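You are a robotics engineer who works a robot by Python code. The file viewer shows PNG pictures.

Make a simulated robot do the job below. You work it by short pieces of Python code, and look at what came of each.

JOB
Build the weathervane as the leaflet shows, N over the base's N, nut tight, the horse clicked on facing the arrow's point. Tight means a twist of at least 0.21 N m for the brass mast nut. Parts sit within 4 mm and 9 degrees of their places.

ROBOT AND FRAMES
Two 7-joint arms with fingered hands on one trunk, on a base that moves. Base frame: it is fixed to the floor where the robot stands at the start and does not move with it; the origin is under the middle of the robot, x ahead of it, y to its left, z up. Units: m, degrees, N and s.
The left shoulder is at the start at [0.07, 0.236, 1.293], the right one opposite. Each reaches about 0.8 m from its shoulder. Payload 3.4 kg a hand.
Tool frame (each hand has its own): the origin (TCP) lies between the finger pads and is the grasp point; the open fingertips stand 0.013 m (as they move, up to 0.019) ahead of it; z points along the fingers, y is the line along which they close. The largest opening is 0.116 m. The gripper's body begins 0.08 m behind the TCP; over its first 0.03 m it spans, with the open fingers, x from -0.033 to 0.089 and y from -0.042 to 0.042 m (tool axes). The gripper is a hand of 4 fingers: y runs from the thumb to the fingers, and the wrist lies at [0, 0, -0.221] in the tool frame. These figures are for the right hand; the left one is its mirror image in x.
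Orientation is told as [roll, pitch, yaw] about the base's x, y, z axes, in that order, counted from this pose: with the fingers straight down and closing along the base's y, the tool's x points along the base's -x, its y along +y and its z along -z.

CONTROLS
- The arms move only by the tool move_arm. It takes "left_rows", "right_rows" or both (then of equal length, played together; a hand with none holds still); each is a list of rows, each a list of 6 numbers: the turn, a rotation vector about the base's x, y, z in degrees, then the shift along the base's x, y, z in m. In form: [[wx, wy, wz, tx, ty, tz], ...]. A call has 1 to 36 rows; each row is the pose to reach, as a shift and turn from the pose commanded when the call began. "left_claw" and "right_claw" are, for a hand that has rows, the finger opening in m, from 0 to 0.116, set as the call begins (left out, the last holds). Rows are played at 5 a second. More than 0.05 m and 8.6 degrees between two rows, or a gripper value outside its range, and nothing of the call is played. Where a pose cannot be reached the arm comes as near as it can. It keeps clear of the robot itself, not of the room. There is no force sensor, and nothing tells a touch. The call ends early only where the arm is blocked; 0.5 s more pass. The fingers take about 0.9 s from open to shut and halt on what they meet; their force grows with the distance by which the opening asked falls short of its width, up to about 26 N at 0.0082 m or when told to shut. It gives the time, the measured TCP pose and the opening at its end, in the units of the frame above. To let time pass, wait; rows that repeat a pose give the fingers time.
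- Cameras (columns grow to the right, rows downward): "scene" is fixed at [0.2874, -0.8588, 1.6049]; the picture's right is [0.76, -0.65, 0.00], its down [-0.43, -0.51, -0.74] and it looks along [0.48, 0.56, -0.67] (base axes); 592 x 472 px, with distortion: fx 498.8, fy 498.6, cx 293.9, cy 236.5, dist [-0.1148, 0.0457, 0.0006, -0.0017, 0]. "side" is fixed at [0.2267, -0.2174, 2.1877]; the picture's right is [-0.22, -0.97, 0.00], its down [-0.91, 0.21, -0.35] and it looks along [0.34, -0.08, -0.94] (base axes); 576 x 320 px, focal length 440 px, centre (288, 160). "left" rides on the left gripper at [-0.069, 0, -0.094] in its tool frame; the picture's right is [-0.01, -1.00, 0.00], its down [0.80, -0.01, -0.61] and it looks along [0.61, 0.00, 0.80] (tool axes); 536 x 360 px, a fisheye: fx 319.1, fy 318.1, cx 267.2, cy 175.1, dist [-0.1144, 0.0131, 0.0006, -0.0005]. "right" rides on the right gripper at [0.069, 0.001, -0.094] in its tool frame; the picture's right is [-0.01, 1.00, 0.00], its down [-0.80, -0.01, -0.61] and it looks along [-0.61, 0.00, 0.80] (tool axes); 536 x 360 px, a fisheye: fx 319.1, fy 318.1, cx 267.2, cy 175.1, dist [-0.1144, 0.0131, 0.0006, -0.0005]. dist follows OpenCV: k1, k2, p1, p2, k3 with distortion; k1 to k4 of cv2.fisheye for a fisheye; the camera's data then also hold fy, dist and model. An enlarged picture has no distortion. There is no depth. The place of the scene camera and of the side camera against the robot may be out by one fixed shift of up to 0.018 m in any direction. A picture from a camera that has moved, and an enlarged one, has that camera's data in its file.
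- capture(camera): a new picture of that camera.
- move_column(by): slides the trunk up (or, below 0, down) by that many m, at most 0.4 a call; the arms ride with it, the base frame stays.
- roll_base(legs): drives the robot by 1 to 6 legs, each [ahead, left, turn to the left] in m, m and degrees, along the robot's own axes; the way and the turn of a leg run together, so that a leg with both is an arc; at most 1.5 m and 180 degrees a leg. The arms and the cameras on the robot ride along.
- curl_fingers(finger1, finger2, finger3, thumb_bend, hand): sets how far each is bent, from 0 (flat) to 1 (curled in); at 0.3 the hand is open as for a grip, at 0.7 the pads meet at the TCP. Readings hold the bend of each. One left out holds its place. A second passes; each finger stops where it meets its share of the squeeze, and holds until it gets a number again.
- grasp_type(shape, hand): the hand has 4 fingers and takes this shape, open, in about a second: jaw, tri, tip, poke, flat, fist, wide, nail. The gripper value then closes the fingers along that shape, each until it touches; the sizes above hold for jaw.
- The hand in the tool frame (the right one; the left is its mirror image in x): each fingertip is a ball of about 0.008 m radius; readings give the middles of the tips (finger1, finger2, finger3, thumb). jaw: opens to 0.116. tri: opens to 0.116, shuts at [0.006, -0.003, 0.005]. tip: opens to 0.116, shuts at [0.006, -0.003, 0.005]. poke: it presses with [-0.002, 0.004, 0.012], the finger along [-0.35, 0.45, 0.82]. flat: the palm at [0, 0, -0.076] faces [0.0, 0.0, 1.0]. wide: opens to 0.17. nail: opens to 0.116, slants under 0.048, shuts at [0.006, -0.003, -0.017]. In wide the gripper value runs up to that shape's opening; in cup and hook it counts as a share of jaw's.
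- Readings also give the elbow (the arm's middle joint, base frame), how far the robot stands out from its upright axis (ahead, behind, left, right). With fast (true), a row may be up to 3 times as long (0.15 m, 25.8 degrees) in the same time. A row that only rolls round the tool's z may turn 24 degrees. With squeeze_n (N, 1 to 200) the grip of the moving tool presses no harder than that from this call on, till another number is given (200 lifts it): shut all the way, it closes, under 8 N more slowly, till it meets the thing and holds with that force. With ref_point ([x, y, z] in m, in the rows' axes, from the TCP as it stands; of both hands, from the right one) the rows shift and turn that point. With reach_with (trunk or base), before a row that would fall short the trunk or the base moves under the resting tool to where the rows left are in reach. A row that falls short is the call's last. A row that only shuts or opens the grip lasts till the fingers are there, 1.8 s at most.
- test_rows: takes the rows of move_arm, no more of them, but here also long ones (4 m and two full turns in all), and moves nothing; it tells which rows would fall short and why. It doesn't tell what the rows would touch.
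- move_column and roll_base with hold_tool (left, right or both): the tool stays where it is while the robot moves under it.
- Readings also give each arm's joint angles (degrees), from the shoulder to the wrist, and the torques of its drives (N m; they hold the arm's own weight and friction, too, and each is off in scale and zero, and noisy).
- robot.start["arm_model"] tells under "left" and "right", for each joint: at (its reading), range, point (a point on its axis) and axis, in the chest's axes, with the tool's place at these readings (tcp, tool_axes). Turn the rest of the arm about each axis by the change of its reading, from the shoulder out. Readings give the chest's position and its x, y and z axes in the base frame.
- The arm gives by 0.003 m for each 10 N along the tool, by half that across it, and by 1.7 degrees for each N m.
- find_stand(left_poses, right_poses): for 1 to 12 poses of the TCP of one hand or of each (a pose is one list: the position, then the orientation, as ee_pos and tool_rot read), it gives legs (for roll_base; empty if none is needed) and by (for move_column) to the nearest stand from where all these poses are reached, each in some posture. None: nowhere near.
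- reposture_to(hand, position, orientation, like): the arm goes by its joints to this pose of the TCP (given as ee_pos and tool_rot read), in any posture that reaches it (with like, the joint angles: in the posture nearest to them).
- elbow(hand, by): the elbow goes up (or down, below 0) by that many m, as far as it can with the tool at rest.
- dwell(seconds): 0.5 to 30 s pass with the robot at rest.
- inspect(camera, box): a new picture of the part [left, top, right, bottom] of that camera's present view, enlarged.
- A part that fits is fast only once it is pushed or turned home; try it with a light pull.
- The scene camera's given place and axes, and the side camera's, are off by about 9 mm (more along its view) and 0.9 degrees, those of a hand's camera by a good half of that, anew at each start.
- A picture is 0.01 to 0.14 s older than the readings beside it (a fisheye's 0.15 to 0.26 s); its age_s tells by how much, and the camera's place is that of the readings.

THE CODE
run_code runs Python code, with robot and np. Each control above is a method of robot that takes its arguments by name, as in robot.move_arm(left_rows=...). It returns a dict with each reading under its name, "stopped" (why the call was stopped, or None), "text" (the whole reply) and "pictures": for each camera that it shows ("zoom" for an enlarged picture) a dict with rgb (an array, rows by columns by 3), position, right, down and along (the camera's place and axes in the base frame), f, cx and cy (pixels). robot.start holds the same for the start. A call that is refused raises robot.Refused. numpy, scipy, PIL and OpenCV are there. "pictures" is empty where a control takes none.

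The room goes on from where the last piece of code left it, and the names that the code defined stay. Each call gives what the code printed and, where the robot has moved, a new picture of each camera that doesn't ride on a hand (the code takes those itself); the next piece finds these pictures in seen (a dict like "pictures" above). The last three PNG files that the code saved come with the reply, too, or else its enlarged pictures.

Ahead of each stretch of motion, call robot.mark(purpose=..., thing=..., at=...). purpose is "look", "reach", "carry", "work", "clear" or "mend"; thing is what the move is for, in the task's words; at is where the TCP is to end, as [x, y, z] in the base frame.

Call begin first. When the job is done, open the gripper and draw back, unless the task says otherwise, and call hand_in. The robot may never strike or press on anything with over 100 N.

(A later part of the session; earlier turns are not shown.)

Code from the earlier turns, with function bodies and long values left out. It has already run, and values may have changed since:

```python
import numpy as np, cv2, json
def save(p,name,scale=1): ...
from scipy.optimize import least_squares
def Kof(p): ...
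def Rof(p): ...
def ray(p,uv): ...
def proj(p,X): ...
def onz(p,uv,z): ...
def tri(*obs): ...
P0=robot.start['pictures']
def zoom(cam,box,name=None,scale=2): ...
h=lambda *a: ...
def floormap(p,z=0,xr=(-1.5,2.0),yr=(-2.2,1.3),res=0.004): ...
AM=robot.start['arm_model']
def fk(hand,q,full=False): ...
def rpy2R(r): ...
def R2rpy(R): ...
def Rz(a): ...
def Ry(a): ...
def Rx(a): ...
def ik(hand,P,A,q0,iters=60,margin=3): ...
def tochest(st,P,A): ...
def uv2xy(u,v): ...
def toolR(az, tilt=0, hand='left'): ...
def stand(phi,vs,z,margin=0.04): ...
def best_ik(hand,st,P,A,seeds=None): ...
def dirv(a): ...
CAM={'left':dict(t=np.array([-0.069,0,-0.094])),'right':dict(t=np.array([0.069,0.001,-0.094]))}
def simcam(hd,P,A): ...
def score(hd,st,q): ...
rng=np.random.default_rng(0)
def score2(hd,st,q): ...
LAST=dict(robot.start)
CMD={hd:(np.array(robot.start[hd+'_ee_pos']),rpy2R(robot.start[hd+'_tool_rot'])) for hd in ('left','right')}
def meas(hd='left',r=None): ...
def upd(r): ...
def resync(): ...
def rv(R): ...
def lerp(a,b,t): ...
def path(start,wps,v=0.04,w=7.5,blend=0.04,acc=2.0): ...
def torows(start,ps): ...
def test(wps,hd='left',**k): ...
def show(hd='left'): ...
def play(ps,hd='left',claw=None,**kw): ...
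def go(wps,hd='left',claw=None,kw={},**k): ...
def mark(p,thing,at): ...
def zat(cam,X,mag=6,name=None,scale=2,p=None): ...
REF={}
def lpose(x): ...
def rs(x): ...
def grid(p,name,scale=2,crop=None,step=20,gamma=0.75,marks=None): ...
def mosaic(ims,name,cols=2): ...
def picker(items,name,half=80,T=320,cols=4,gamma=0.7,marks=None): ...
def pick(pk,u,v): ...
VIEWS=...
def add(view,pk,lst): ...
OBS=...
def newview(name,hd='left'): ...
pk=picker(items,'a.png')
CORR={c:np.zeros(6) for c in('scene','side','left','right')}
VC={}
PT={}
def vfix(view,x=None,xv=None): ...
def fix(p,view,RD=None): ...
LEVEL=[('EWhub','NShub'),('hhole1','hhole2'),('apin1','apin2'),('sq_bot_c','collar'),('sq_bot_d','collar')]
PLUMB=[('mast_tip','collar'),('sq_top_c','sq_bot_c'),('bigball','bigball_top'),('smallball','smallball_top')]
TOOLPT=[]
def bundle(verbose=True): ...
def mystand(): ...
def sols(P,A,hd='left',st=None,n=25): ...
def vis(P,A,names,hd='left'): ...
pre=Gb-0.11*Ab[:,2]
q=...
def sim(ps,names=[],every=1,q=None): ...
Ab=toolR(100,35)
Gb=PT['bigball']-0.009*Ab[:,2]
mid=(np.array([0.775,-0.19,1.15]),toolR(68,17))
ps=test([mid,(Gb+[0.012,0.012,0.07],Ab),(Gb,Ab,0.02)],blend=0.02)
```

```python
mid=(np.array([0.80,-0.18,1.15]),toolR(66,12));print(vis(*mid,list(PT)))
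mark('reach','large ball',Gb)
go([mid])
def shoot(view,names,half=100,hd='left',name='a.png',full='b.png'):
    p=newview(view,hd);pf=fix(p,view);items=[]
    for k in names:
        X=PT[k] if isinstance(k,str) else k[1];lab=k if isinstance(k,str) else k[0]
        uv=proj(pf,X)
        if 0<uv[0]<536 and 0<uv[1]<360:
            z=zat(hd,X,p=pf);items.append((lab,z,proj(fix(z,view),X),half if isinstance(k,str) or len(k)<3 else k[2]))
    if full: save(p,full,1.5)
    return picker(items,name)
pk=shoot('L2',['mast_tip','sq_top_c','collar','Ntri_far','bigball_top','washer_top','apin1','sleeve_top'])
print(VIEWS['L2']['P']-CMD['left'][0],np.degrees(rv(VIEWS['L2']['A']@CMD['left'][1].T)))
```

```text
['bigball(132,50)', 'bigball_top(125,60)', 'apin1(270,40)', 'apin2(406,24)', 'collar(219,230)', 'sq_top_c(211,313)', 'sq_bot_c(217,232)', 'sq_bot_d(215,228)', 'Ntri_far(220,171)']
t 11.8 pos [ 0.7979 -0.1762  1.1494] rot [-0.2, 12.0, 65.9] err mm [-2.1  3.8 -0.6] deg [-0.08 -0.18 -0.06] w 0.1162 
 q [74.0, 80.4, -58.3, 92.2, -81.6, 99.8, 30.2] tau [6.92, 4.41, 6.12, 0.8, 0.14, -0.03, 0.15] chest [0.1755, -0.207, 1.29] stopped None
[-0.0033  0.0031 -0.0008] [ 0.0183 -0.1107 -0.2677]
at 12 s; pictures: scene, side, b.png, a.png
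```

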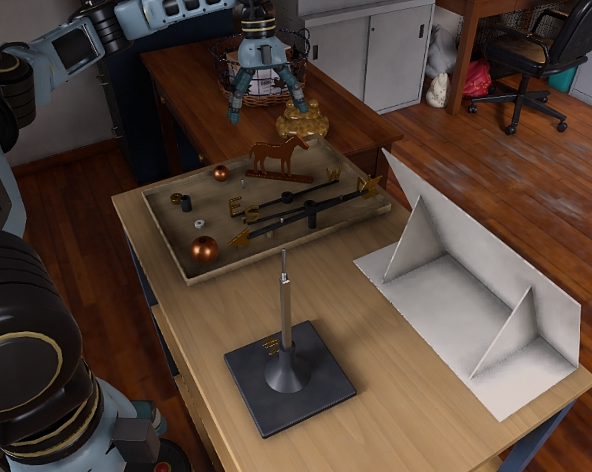

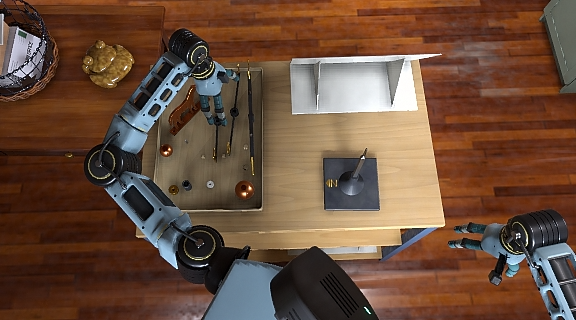

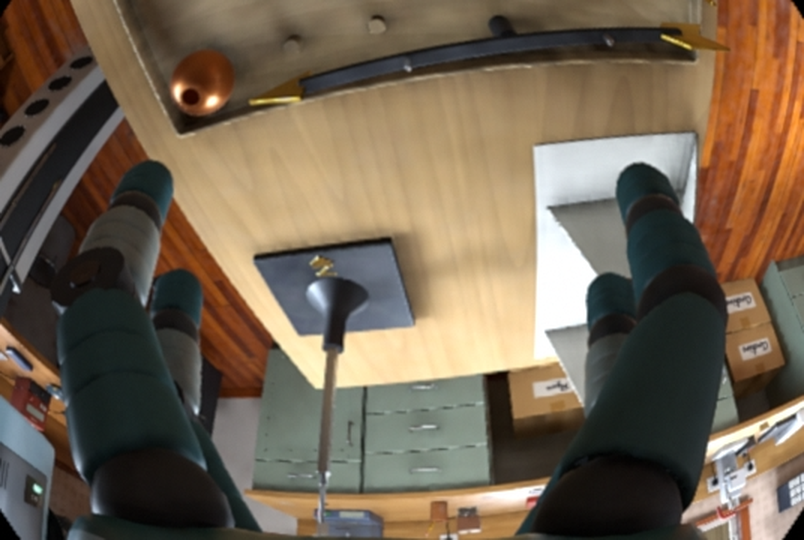

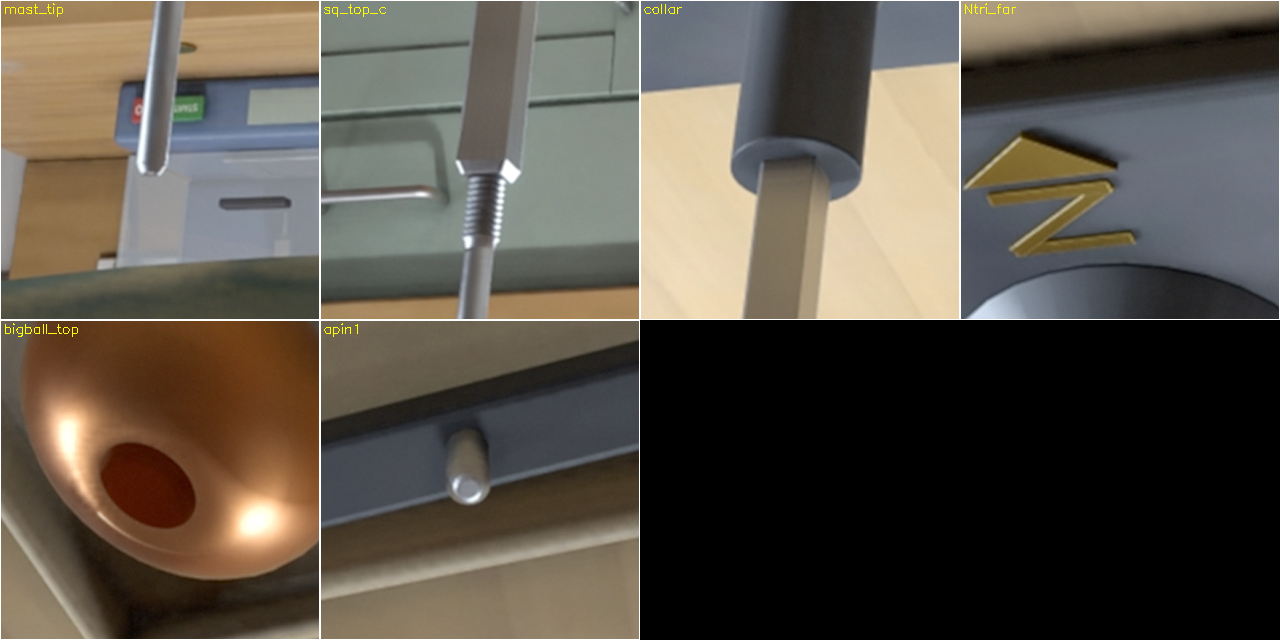

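```python
add('L2',pk,[(152,174),(796,168),(1118,166),(148,485),(467,487)])
TN=np.array([-0.069,0,-0.094])
def vfix(view,x=None,xv=None):
    V=VIEWS[view];x=CORR[V['cam']] if x is None else x
    if xv is None: xv=VC.get(view,np.zeros(6))
    Rm=Rof(V['pic']);dR0=np.eye(3);dt0=np.zeros(3)
    if V['cam']=='left':
        Pc,Ac=V['cmd'];R2=CAM['left']['R']@Ac.T;dR0=R2.T@Rm;dt0=Pc+Ac@TN-V['pic']['position'];Rm=R2
    return cv2.Rodrigues(Rm.T@x[3:]+xv[3:])[0]@dR0,Rm.T@x[:3]+xv[:3]+dt0
VC.clear();bundle()
ft=lambda hd='left':(np.array(LAST[hd+'_fingertips'])@CMD[hd][1].T+CMD[hd][0])
p=VIEWS['L2']['pic'];pf=fix(p,'L2');F=ft()
it=[]
for i,X in enumerate(F):
    z=zat('left',X,mag=5,p=pf);it.append(('tip%d'%i,z,proj(fix(z,'L2'),X),260))
zs=zat('scene',F.mean(0),mag=4,p=fix(P0['scene'],'scene'));zd=zat('side',F.mean(0),mag=5,p=fix(P0['side'],'side'))
for i,X in enumerate(F): it.append(('tip%d'%i,zs,proj(fix(zs,'scene'),X),45))
for i,X in enumerate(F): it.append(('tip%d'%i,zd,proj(fix(zd,'side'),X),45))
it=[x+(x[2],) for x in it]
pk2=picker(it,'a.png',marks=True)
```

```text
cost 20.5 n 56 worst [('sq_top_c', 'scene', np.float64(0.28)), ('sq_bot_c', 'side', np.float64(0.27)), ('sq_bot_c', 'scene', np.float64(0.23)), ('sq_top_c', 'side', np.float64(0.23))]
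scene [ 6.3  4.2 -0.9] [ 0.06 -0.39  0.55]
side [1.9 2.5 2.8] [-0.12  0.06  0.22]
left [ 1.3 -0.  -5. ] [ 0.37 -0.18  0.11]
right [-2.8  1.1  2.5] [-0.31 -0.3  -0.05]
r0 [ 2.4 -2.8 -0.1] [-0.02 -0.03 -0.04]
L1 [-0.1 -0.1  0. ] [-0.03 -0.02  0.07]
L2 [0.  0.2 0. ] [-0.03  0.   -0.07]
bigball [ 0.6224 -0.1744  0.893 ] [1.8 2.8 4.1]
bigball_top [ 0.6224 -0.1746  0.92  ] [1.8 2.7 3.9]
smallball [0.8099 0.043  0.8835] [2.  3.5 4.2]
smallball_top [0.8099 0.0431 0.9004] [2.  3.5 4.1]
nut_top [0.6779 0.04   0.8795] [2.  3.5 4.2]
sleeve_top [ 0.6794 -0.0043  0.9004] [1.9 3.3 4.1]
washer_top [ 0.6712 -0.073   0.8737] [1.8 3.  4.2]
EWhub [ 0.8788 -0.133   0.8822] [2.  2.9 4.2]
NShub [ 0.8975 -0.1931  0.8823] [2.  2.8 4.2]
apin1 [ 0.785  -0.2308  0.9251] [1.6 2.7 3.9]
apin2 [ 0.9346 -0.2556  0.9251] [2.1 2.7 3.9]
hhole1 [0.8768 0.0125 0.8737] [2.1 3.4 4.3]
hhole2 [ 0.97   -0.1078  0.8737] [2.4 3.  4.3]
pin_top [ 0.8287 -0.0236  0.8913] [2.  3.3 4.1]
mast_tip [ 0.5745 -0.5019  1.1626] [1.7 3.  2.7]
collar [ 0.5745 -0.5018  0.9511] [1.7 3.  3.8]
sq_top_c [ 0.5682 -0.5058  1.1034] [1.7 3.  3. ]
sq_bot_c [ 0.5681 -0.5058  0.9512] [1.7 3.  3.8]
sq_bot_d [ 0.5704 -0.4953  0.951 ] [1.7 2.9 3.8]
Ntri_far [ 0.605  -0.439   0.8767] [1.6 2.8 4.2]
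at 12 s; pictures: a.png
```

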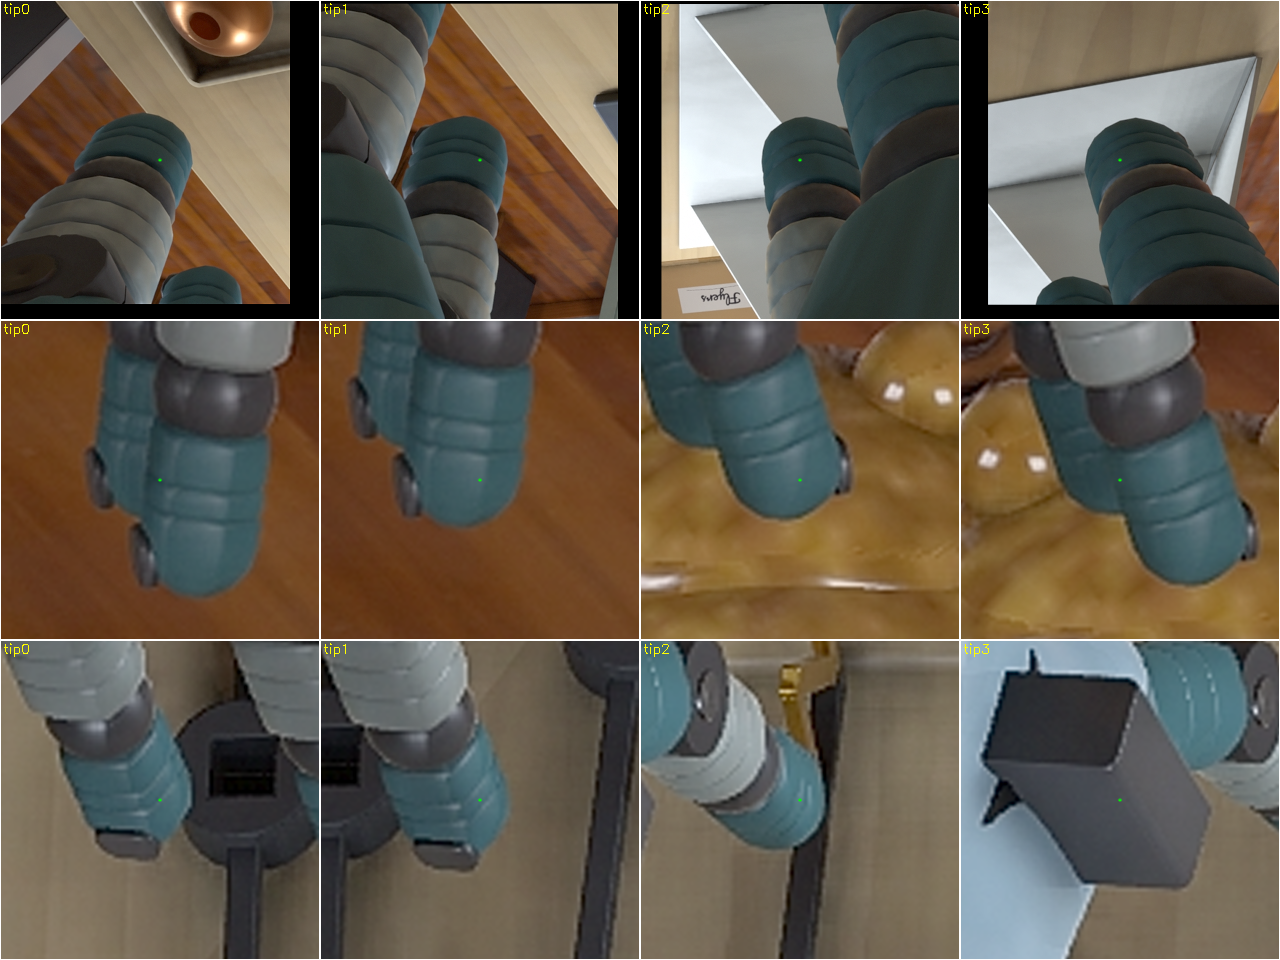

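```python
Fn=np.array([[-0.019,0.066,0.005],[0.019,0.066,0.005],[0.019,-0.066,0.005],[-0.019,-0.066,0.005]])@CMD['left'][1].T+CMD['left'][0]
for view,i,u,v in [('L2',0,140,165),('L2',1,462,162),('L2',2,808,163),('L2',3,1137,170),('scene',1,467,471),('scene',2,780,463),('side',0,138,793),('side',1,456,800),('side',2,774,797)]:
    lab,p,uv=pick(pk2,u,v);TOOLPT.append((view,p,uv,Fn[i],0.0006 if view=='L2' else 0.0012))
bundle()
for v,p,uv,X,s in TOOLPT:
    q=fix(p,v);d=ray(q,uv);e=X-q['position'];print(v,np.round((e-d*(e@d))*1000,1))
```

```text
cost 29.8 n 56 worst [('sq_top_c', 'scene', np.float64(0.29)), ('sq_bot_c', 'side', np.float64(0.27)), ('apin1', 'L1', np.float64(0.26)), ('apin1', 'L2', np.float64(0.26))]
scene [ 7.9  7.7 -1.9] [ 0.05 -0.39  0.56]
side [4.8 3.  4. ] [-0.13  0.06  0.23]
left [ 1.7 -1.4 -0.6] [ 0.26 -0.21  0.05]
right [-4.2 -0.4  4. ] [-0.3  -0.3  -0.05]
r0 [ 2.  -4.2 -0.2] [-0.02 -0.02 -0.05]
L1 [-0.4 -0.1  0.1] [-0.03  0.02  0.09]
L2 [0.5 0.3 0.5] [-0.05 -0.03 -0.08]
bigball [ 0.6219 -0.1771  0.8902] [0.8 0.7 1.1]
bigball_top [ 0.6219 -0.1773  0.9172] [0.8 0.6 1.1]
smallball [0.8097 0.0405 0.8806] [0.8 0.9 1.2]
smallball_top [0.8096 0.0406 0.8976] [0.8 0.9 1.1]
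nut_top [0.6775 0.0375 0.8766] [0.9 0.9 1.2]
sleeve_top [ 0.679  -0.0068  0.8976] [0.8 0.8 1.1]
washer_top [ 0.6708 -0.0756  0.8708] [0.8 0.7 1.2]
EWhub [ 0.8786 -0.1357  0.8793] [0.6 0.6 1.1]
NShub [ 0.8973 -0.1958  0.8794] [0.6 0.6 1.1]
apin1 [ 0.7847 -0.2336  0.9222] [0.6 0.5 1. ]
apin2 [ 0.9345 -0.2584  0.9222] [0.7 0.6 1. ]
hhole1 [0.8767 0.01   0.8708] [0.8 0.8 1.2]
hhole2 [ 0.97   -0.1105  0.8707] [0.8 0.7 1.2]
pin_top [ 0.8285 -0.0261  0.8884] [0.7 0.7 1.1]
mast_tip [ 0.574  -0.5049  1.1601] [1.  1.2 0.9]
collar [ 0.574  -0.5048  0.9484] [1.  1.2 1.2]
sq_top_c [ 0.5676 -0.5089  1.1009] [1.1 1.2 1.1]
sq_bot_c [ 0.5675 -0.5089  0.9486] [1.1 1.2 1.2]
sq_bot_d [ 0.5698 -0.4983  0.9484] [1.1 1.2 1.2]
Ntri_far [ 0.6044 -0.442   0.874 ] [1.  1.  1.3]
L2 [ 0.9  0.1 -1. ]
L2 [ 0.  -0.5  0.4]
L2 [-1.  -0.  -0.1]
L2 [-1.   0.7 -1.1]
scene [0.1 0.9 1.4]
scene [0.5 0.1 0.7]
side [0.4 0.1 0.2]
side [-0.2 -0.5 -0.1]
side [-0.2 -0.4 -0.1]
at 12 s; pictures: none, as the robot has not moved
```

```python
Ab=toolR(102,35);Gb=PT['bigball']-0.009*Ab[:,2]
mark('reach','large ball',Gb)
go([(Gb+[0.004,0.006,0.058],Ab)],claw=0.066)
print(LAST['left_fingertips'])
pk=shoot('L3',[('bigball',PT['bigball'],420),'collar','sq_top_c','Ntri_far','apin1','NShub','EWhub','washer_top'])
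print(VIEWS['L3']['P']-CMD['left'][0],np.degrees(rv(VIEWS['L3']['A']@CMD['left'][1].T)))
SC=lambda:fix(P0['scene'],'scene');SD=lambda:fix(P0['side'],'side')
z=zat('scene',PT['bigball']+[0,0,0.03],mag=3.5,p=SC());grid(z,'c.png',1.5)
```

```text
t 14.2 pos [ 0.6208 -0.1617  0.9569] rot [0.3, 34.8, 102.1] err mm [-4.   4.4  1.3] deg [ 0.14  0.28 -0.07] w 0.0653 
 q [51.7, 114.2, -98.0, 137.5, -102.3, 15.9, 73.5] tau [0.51, 6.07, 3.47, 1.7, -0.06, -0.29, 0.13] chest [0.176, -0.207, 1.2903] stopped None
[[-0.019, 0.0405, 0.0047], [0.0188, 0.0412, 0.0047], [0.0196, -0.0417, 0.0051], [-0.0191, -0.0411, 0.0047]]
[-0.0039  0.002   0.0001] [ 0.163   0.2525 -0.1421]
at 14 s; pictures: scene, side, b.png, a.png, c.png
```

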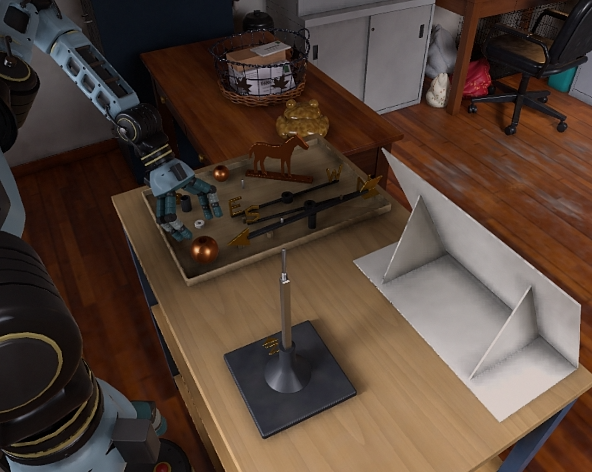

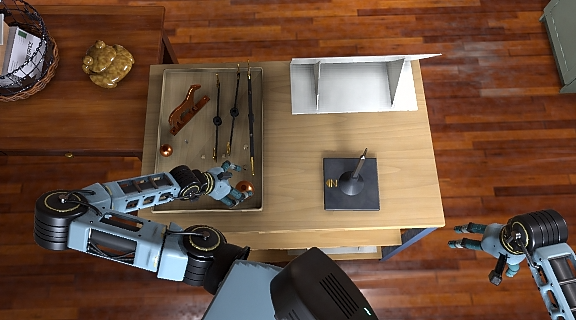

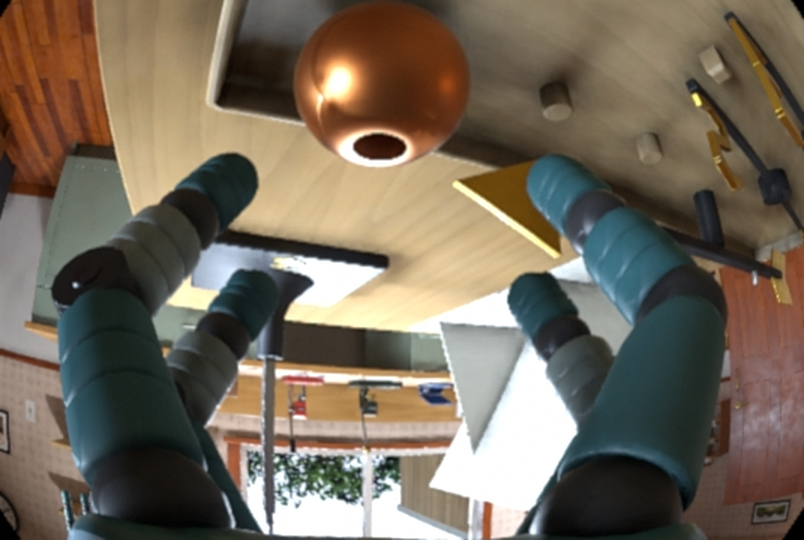

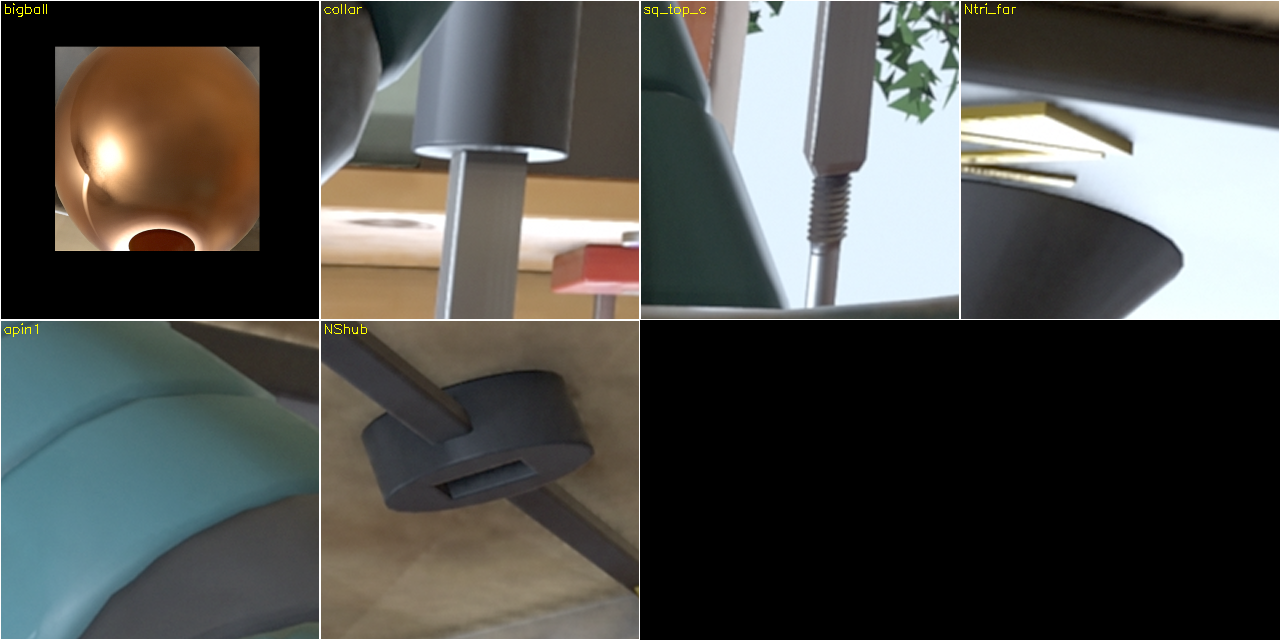

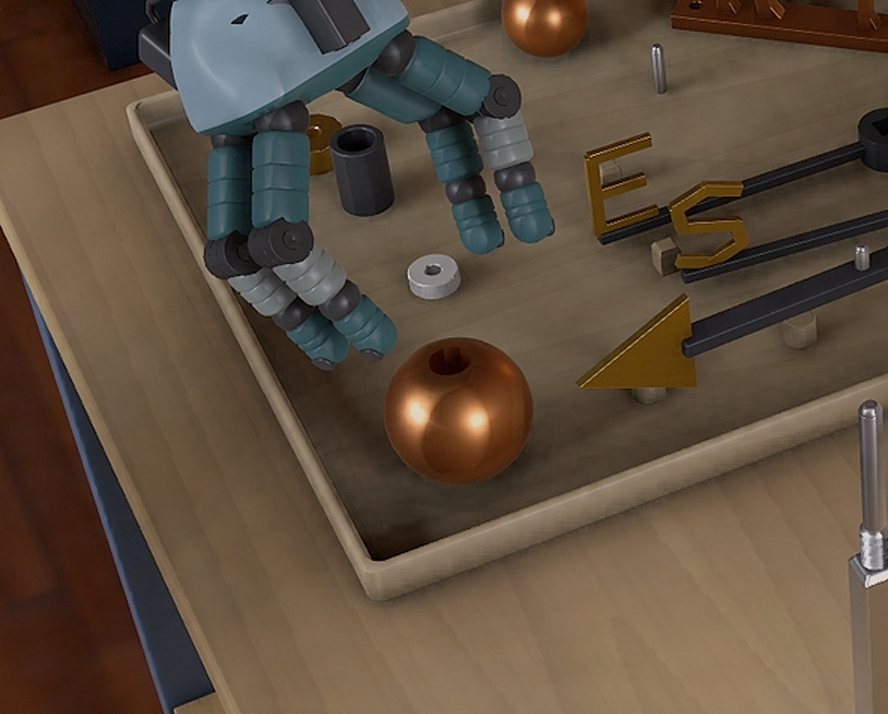

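```python
add('L3',pk,[(491,151),(1133,153),(488,479)])
pf=fix(VIEWS['L3']['pic'],'L3')
zb=zat('left',PT['bigball']+[0,0,0.004],mag=3.2,p=pf);grid(zb,'a.png',2)
zw=zat('left',np.array([0.565,-0.19,0.87]),mag=4,p=pf);grid(zw,'b.png',1.5)
grid(REF['scene','tray_c2'],'c.png',1.5)
```

```text
at 14 s; pictures: a.png, b.png, c.png
```

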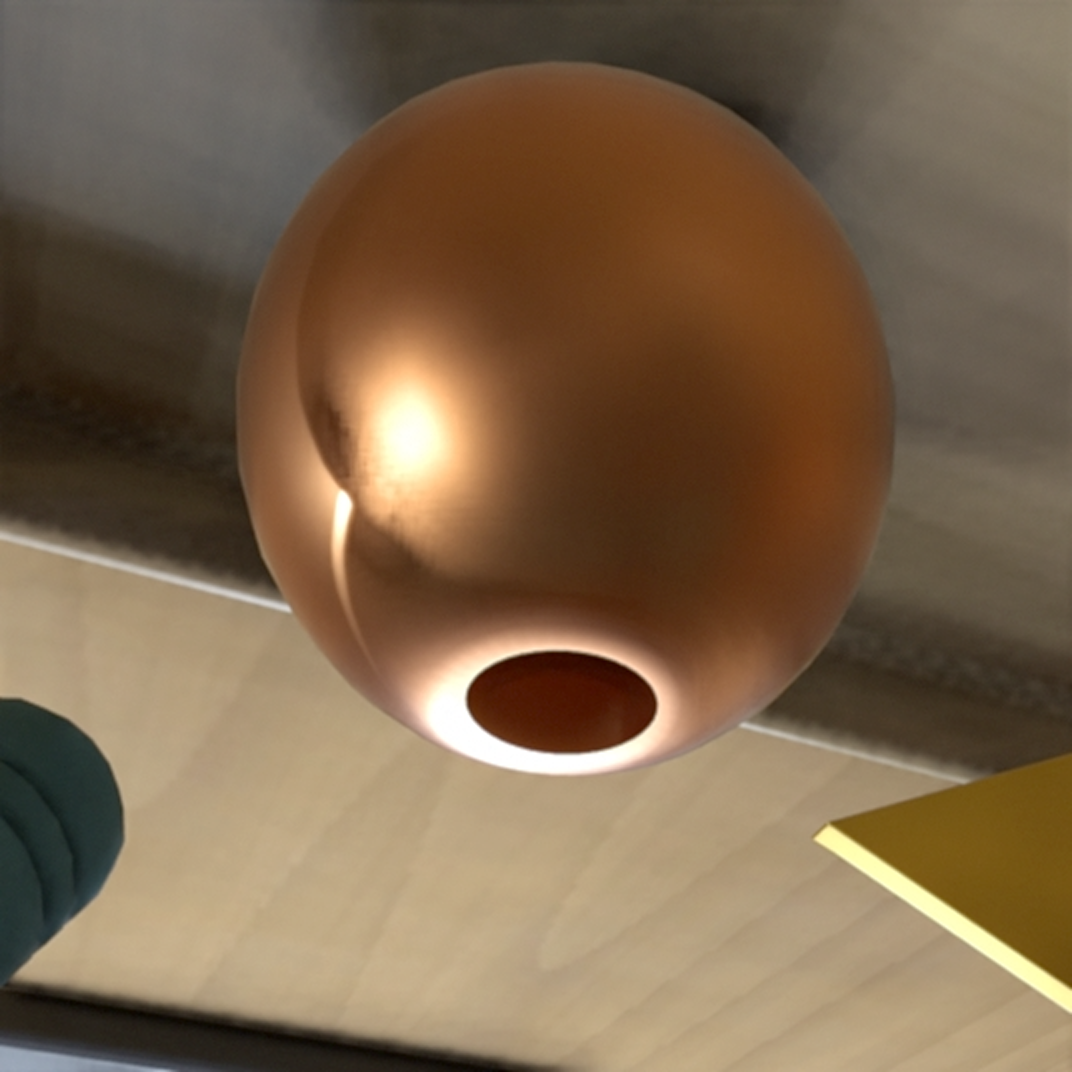

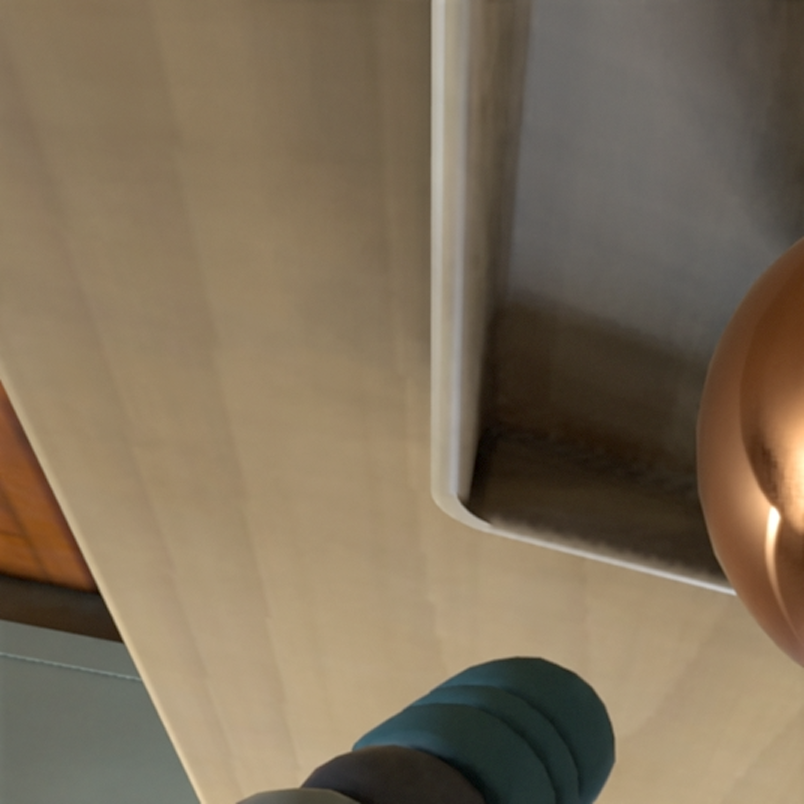

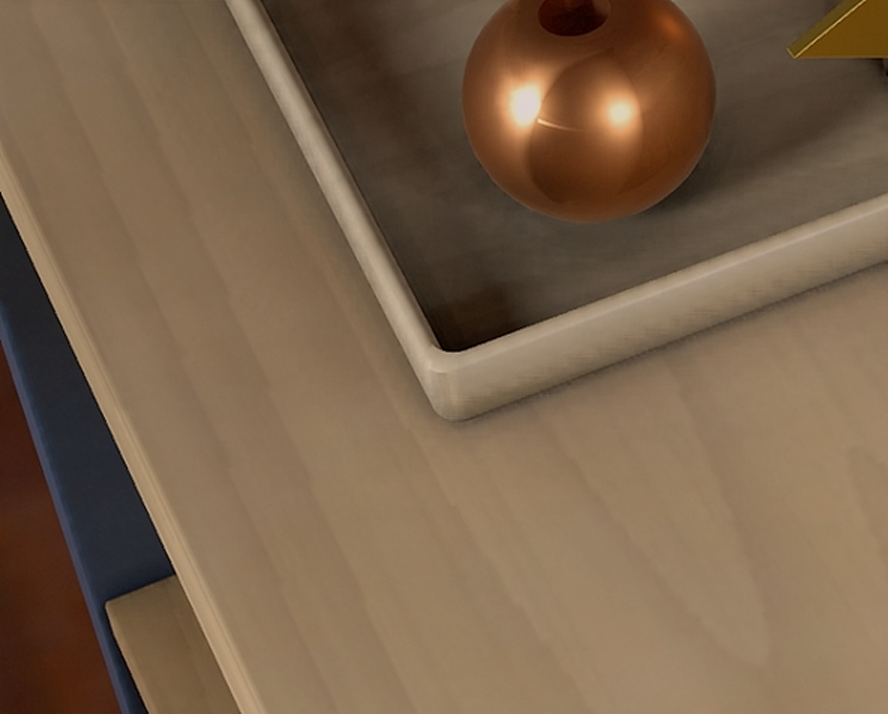

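```python
def cone(p,pts):
    d=ray(p,pts);a=np.linalg.lstsq(d,np.ones(len(d)),rcond=None)[0];c=1/np.linalg.norm(a);a=a*c
    return proj(p,p['position']+a*0.2),np.arccos(c),np.degrees(np.arccos(d@a))
uv,ang,al=cone(zb,np.array([(562,62),(237,405),(894,425),(562,773),(290,609),(832,640),(742,724)])/2);print(uv,al)
OBS[:]=[o for o in OBS if not(o[0]=='bigball' and o[1]=='r0')]
OBS+=[('bigball','L3',zb,uv),('bigball_top','L3',zb,h(562,701)),('tray_in','L3',zw,np.array([457,497])/1.5),('tray_in','scene',REF['scene','tray_c2'],np.array([443,353])/1.5),
('atip','L3',zb,h(822,833)),('atip','scene',REF['scene','tray_c2'],np.array([791,52])/1.5)]
bundle()
q=fix(zb,'L3');Rb=np.linalg.norm(PT['bigball']-q['position'])*np.sin(ang);print('radius',Rb)
e=onz(q,[h(467,702),h(657,702)],PT['bigball_top'][2]);print('hole',np.linalg.norm(e[0]-e[1]))
q=fix(zw,'L3');w=onz(q,np.array([(465,30),(457,480)])/1.5,PT['tray_in'][2]);d=w[0]-w[1];d/=np.linalg.norm(d);n=np.array([d[1],-d[0],0]);print(w,d,(PT['bigball']-w[1])@n)
print('mast side',np.linalg.norm(PT['sq_bot_c']-PT['sq_bot_d']),np.linalg.norm(PT['sq_bot_c']-PT['collar'])*2)
```

```text
[284.6294 222.9338] [10.5781 10.5753 10.4991 10.4976 10.5897 10.6708 10.5811]
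cost 35.4 n 64 worst [('sq_top_c', 'scene', np.float64(0.3)), ('tray_in', 'L3', np.float64(0.29)), ('tray_in', 'scene', np.float64(0.29)), ('sq_bot_c', 'side', np.float64(0.27))]
scene [ 9.2  9.1 -2.6] [ 0.12 -0.44  0.54]
side [4.8 3.6 3.7] [-0.1   0.05  0.2 ]
left [ 1.6 -1.3 -0.5] [ 0.33 -0.22  0.03]
right [-4.2 -1.   4.2] [-0.35 -0.28 -0.03]
r0 [ 1.8 -4.2 -0.2] [-0.02 -0.03 -0.05]
L1 [-0.4 -0.  -0. ] [-0.02 -0.    0.07]
L2 [0.7 0.2 0.4] [-0.02 -0.07 -0.03]
L3 [-0.4 -0.2  0.2] [-0.04  0.03 -0.06]
bigball [ 0.6222 -0.1771  0.8899] [0.5 0.5 0.7]
bigball_top [ 0.6222 -0.1772  0.9166] [0.5 0.5 0.7]
smallball [0.8097 0.0408 0.8807] [0.6 0.7 0.8]
smallball_top [0.8096 0.0408 0.8978] [0.6 0.7 0.8]
nut_top [0.6775 0.0377 0.8767] [0.7 0.7 0.8]
sleeve_top [ 0.679  -0.0066  0.8976] [0.6 0.6 0.8]
washer_top [ 0.6709 -0.0753  0.8706] [0.6 0.6 0.8]
EWhub [ 0.879  -0.1354  0.8792] [0.5 0.5 0.7]
NShub [ 0.8976 -0.1956  0.8792] [0.5 0.5 0.7]
apin1 [ 0.7851 -0.2334  0.9218] [0.4 0.5 0.7]
apin2 [ 0.9351 -0.2581  0.9218] [0.6 0.6 0.7]
hhole1 [0.8768 0.0102 0.8709] [0.7 0.7 0.8]
hhole2 [ 0.9702 -0.1102  0.8708] [0.7 0.6 0.8]
pin_top [ 0.8286 -0.0259  0.8885] [0.6 0.6 0.8]
mast_tip [ 0.5745 -0.5052  1.1592] [0.7 0.8 0.7]
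collar [ 0.5745 -0.5051  0.9473] [0.7 0.8 0.8]
sq_top_c [ 0.5682 -0.5091  1.0999] [0.7 0.9 0.8]
sq_bot_c [ 0.5681 -0.5092  0.9474] [0.7 0.9 0.8]
sq_bot_d [ 0.5704 -0.4986  0.9472] [0.7 0.8 0.8]
Ntri_far [ 0.605  -0.4421  0.873 ] [0.7 0.8 0.8]
tray_in [ 0.5577 -0.2133  0.8764] [0.6 0.6 0.7]
atip [ 0.6574 -0.212   0.9071] [0.5 0.5 0.7]
radius 0.029153095688682334
hole 0.016198100071461892
[[ 0.5713 -0.1439  0.8764]
 [ 0.5581 -0.2093  0.8764]] [0.1981 0.9802 0.    ] 0.05637811171876677
mast side 0.010852102342915206 0.015254680063577606
at 14 s; pictures: none, as the robot has not moved
```

```python
Gb=PT['bigball']-0.004*Ab[:,2]
mark('reach','large ball',Gb)
go([(Gb-0.028*Ab[:,2],Ab),(Gb,Ab,0.012)],claw=0.061,v=0.02,blend=0.015)
def grip(w,sq=None,hd='left',n=1):
    kw={} if sq is None else dict(squeeze_n=sq)
    r=play([CMD[hd]]*n,hd,claw=w,**kw);print(r[hd+'_fingertips'],r[hd+'_bend']);return r
p=newview('tmp');save(p,'a.png',1.5)
z=zat('scene',PT['bigball']+[0,0,0.01],mag=4,p=SC());grid(z,'b.png',1.5)
```

```text
t 16.0 pos [ 0.6176 -0.1708  0.8939] rot [0.3, 34.8, 102.0] err mm [-4.1  4.1  0.7] deg [ 0.14  0.28 -0.17] w 0.0607 
 q [63.6, 102.9, -117.7, 129.0, -131.1, 12.1, 97.1] tau [1.91, 4.5, 2.99, 2.12, -0.13, -0.31, 0.12] chest [0.1761, -0.207, 1.2903] stopped None
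at 16 s; pictures: scene, side, a.png, b.png
```

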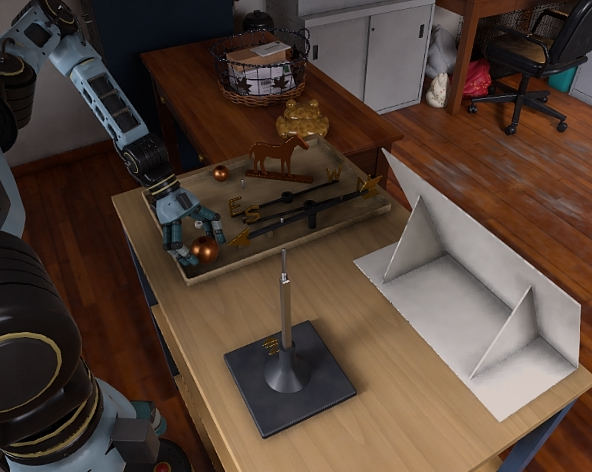

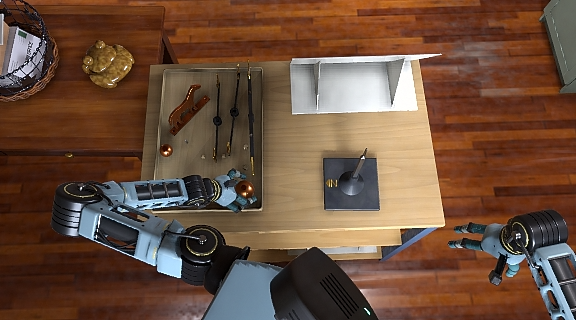

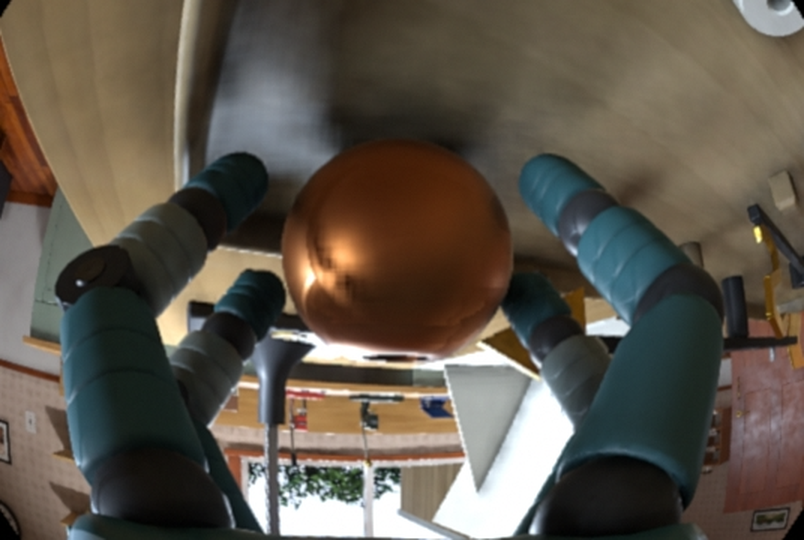

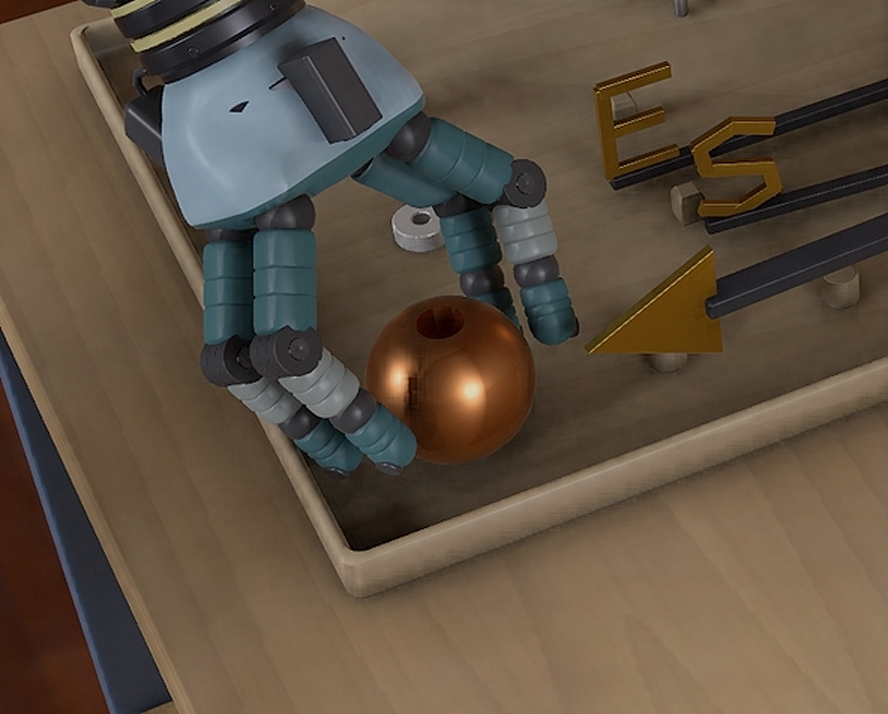

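```python
grip(0.0,12)
p=newview('g1');pf=fix(p,'g1')
zb=zat('left',PT['bigball'],mag=2.4,p=pf);grid(zb,'a.png',1.5)
z=zat('scene',PT['bigball']+[0,0,0.005],p=SC());zd=zat('side',PT['bigball'],p=SD())
it=[]
for zz,v,hf in((z,'scene',100),(zd,'side',70)):
    q=fix(zz,v);it.append((v,zz,proj(q,PT['bigball']),hf,proj(q,[PT['bigball'],PT['bigball_top']])))
pk=picker(it,'b.png',T=560,cols=2,marks=True)
```

```text
t 17.3 pos [ 0.6179 -0.171   0.8935] rot [0.3, 34.7, 102.1] err mm [-3.8  3.9  0.3] deg [ 0.24  0.3  -0.07] w 0.0409 
 q [63.7, 102.8, -117.7, 128.9, -131.1, 12.1, 97.2] tau [1.9, 4.6, 2.87, 2.35, -0.13, -0.47, 0.15] chest [0.1764, -0.2072, 1.2902] stopped None
[[-0.0183, 0.0272, 0.0052], [0.019, 0.03, 0.0048], [0.0194, -0.0296, 0.0053], [-0.0188, -0.0277, 0.0045]] [0.57, 0.55, 0.56, 0.56]
at 17 s; pictures: scene, side, a.png, b.png
```

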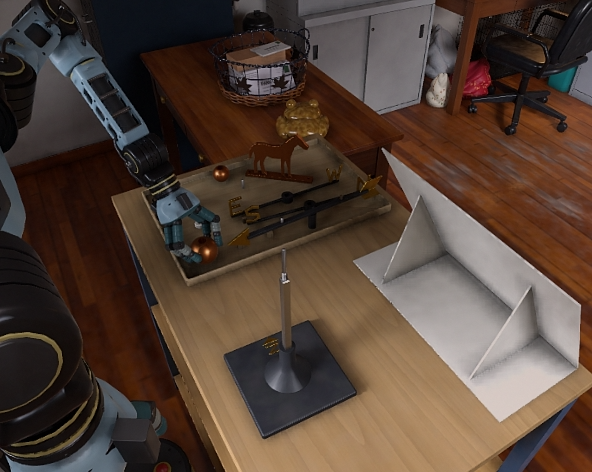

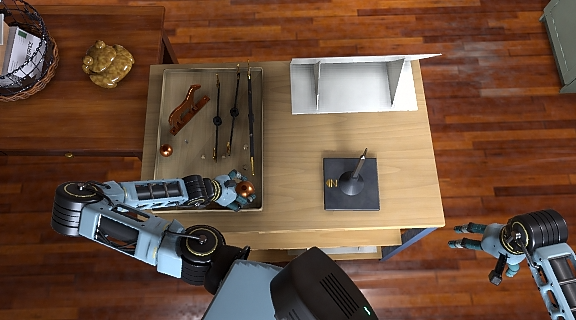

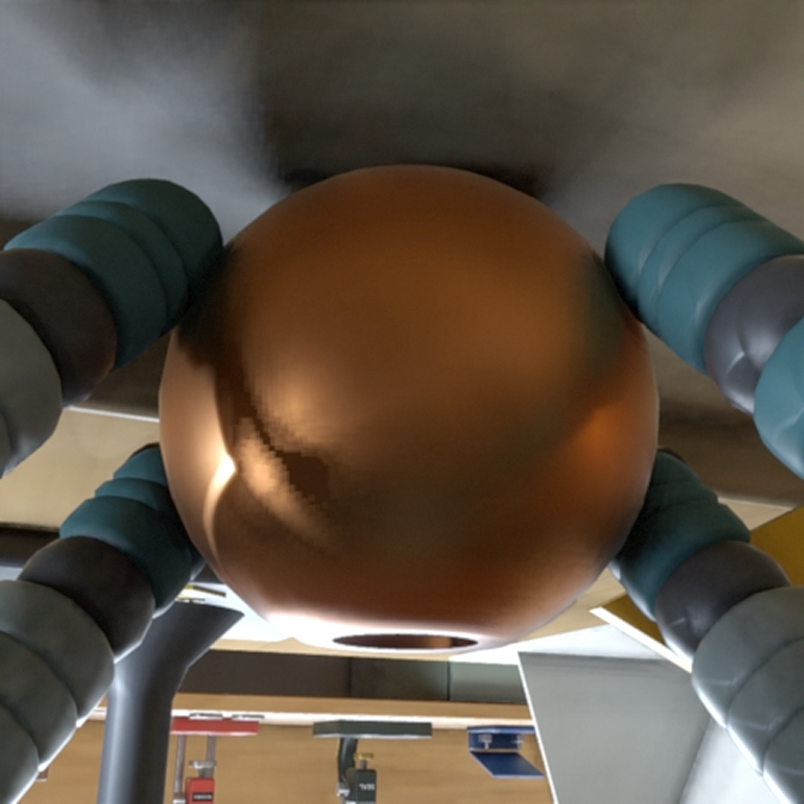

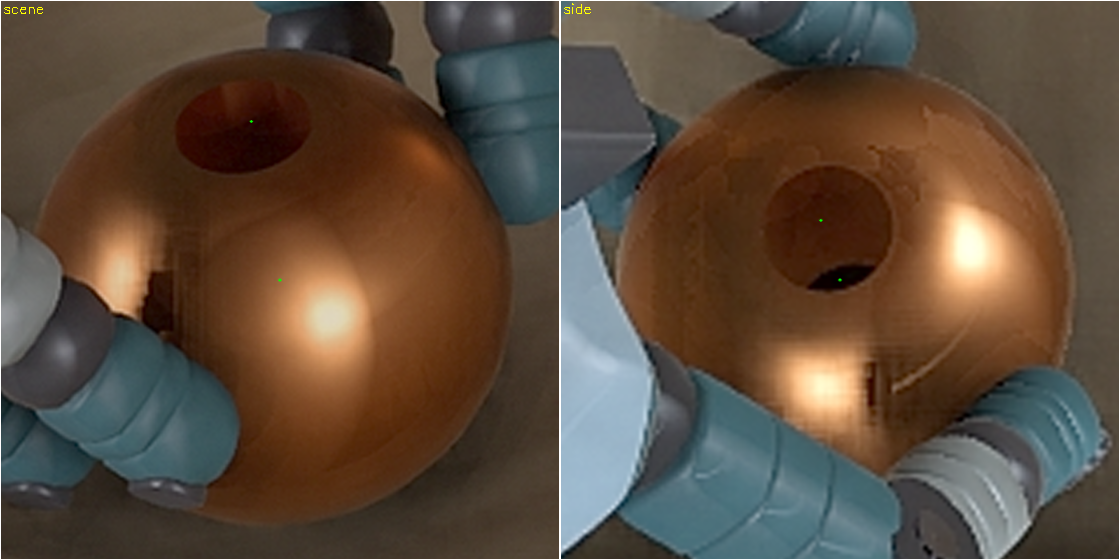

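```python
MT=PT['mast_tip'].copy()
Am=toolR(75,35);off=np.array([0.001,-0.0005,0.004])
top=MT+[0,0,0.027+0.010]-Am@off
wps=[(Gb+[0,0,0.06],Ab,0.025,0.025),(np.array([0.615,-0.30,1.09]),toolR(78,35),0.045,0.08),(top+[0.008,0.05,0.015],Am,0.045,0.03),(top,Am,0.025)]
ps=test(wps);sim(ps,every=2)
```

```text
15 rows: every row is in reach
left fingertips at the last pose, as now bent (base frame): [[0.549, -0.48, 1.184], [0.538, -0.509, 1.206], [0.595, -0.524, 1.206], [0.602, -0.494, 1.185]]
0 [ 0.6217 -0.1749  0.8993] [  61.  102. -113.  129. -129.   13.   97.] 0.0 
2 [ 0.6216 -0.1767  0.9439] [  52.  109.  -99.  136. -114.   17.   86.] 0.0 
4 [ 0.619  -0.2257  1.0088] [ 50. 107. -79. 139. -92.  30.  71.] 0.0 
6 [ 0.6145 -0.286   1.0725] [ 56.  96. -65. 136. -83.  48.  69.] 0.0 
8 [ 0.6042 -0.3506  1.1311] [ 63.  78. -57. 130. -83.  64.  78.] 0.0 
10 [ 0.5901 -0.4178  1.186 ] [ 75.  59. -58. 120. -85.  75.  87.] 0.0 
12 [ 0.5785 -0.479   1.2058] [ 83.  45. -65. 109. -87.  76.  90.] 0.0 
14 [ 0.5749 -0.5021  1.1989] [ 86.  42. -69. 106. -88.  73.  90.] 0.0
at 17 s; pictures: scene, side
```

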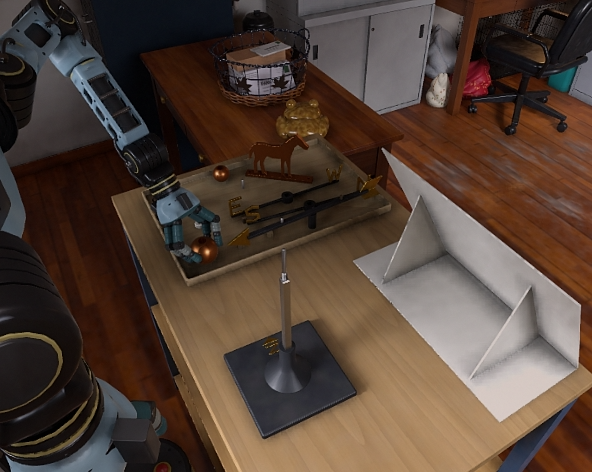

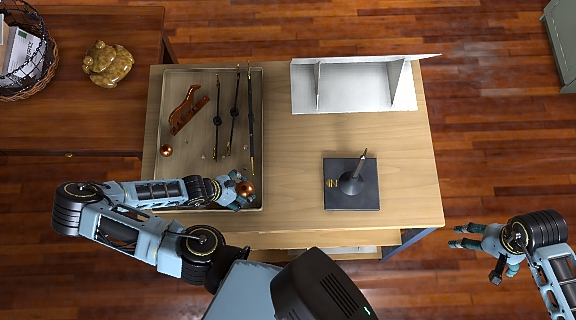

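```python
mark('carry','large ball',top)
play(ps)
def three(view,X,hs=(130,100,2.4),name='a.png',T=600,mk=None):
    """enlargements round X from scene, side and the left hand; returns the picker"""
    p=newview(view);pf=fix(p,view)
    zs=zat('scene',X,p=SC(),mag=min(6,6*230/hs[0]));zd=zat('side',X,p=SD());zl=zat('left',X,mag=hs[2],p=pf);it=[]
    for zz,v,hf in((zs,'scene',hs[0]),(zd,'side',hs[1]),(zl,view,268)):
        q=fix(zz,v);it.append((v,zz,proj(q,X),hf)+((proj(q,mk),) if mk is not None else ()))
    return picker(it,name,T=T,cols=3 if T<=500 else 2,marks=mk is not None)
pk=three('L4',MT+[0,0,0.025],hs=(200,130,2.0),mk=[MT,MT+[0,0,0.037],MT+[0,0,0.064]])
```

```text
t 21.7 pos [ 0.5708 -0.4983  1.1981] rot [0.0, 35.0, 75.2] err mm [-4.1  3.8 -0.8] deg [-0.  -0.   0.2] w 0.0 
 q [86.2, 43.8, -69.5, 109.2, -87.8, 72.8, 91.8] tau [10.2, 1.48, 6.33, 0.21, -0.05, -0.46, 0.07] chest [0.1765, -0.209, 1.2908] stopped None
at 22 s; pictures: scene, side, a.png
```

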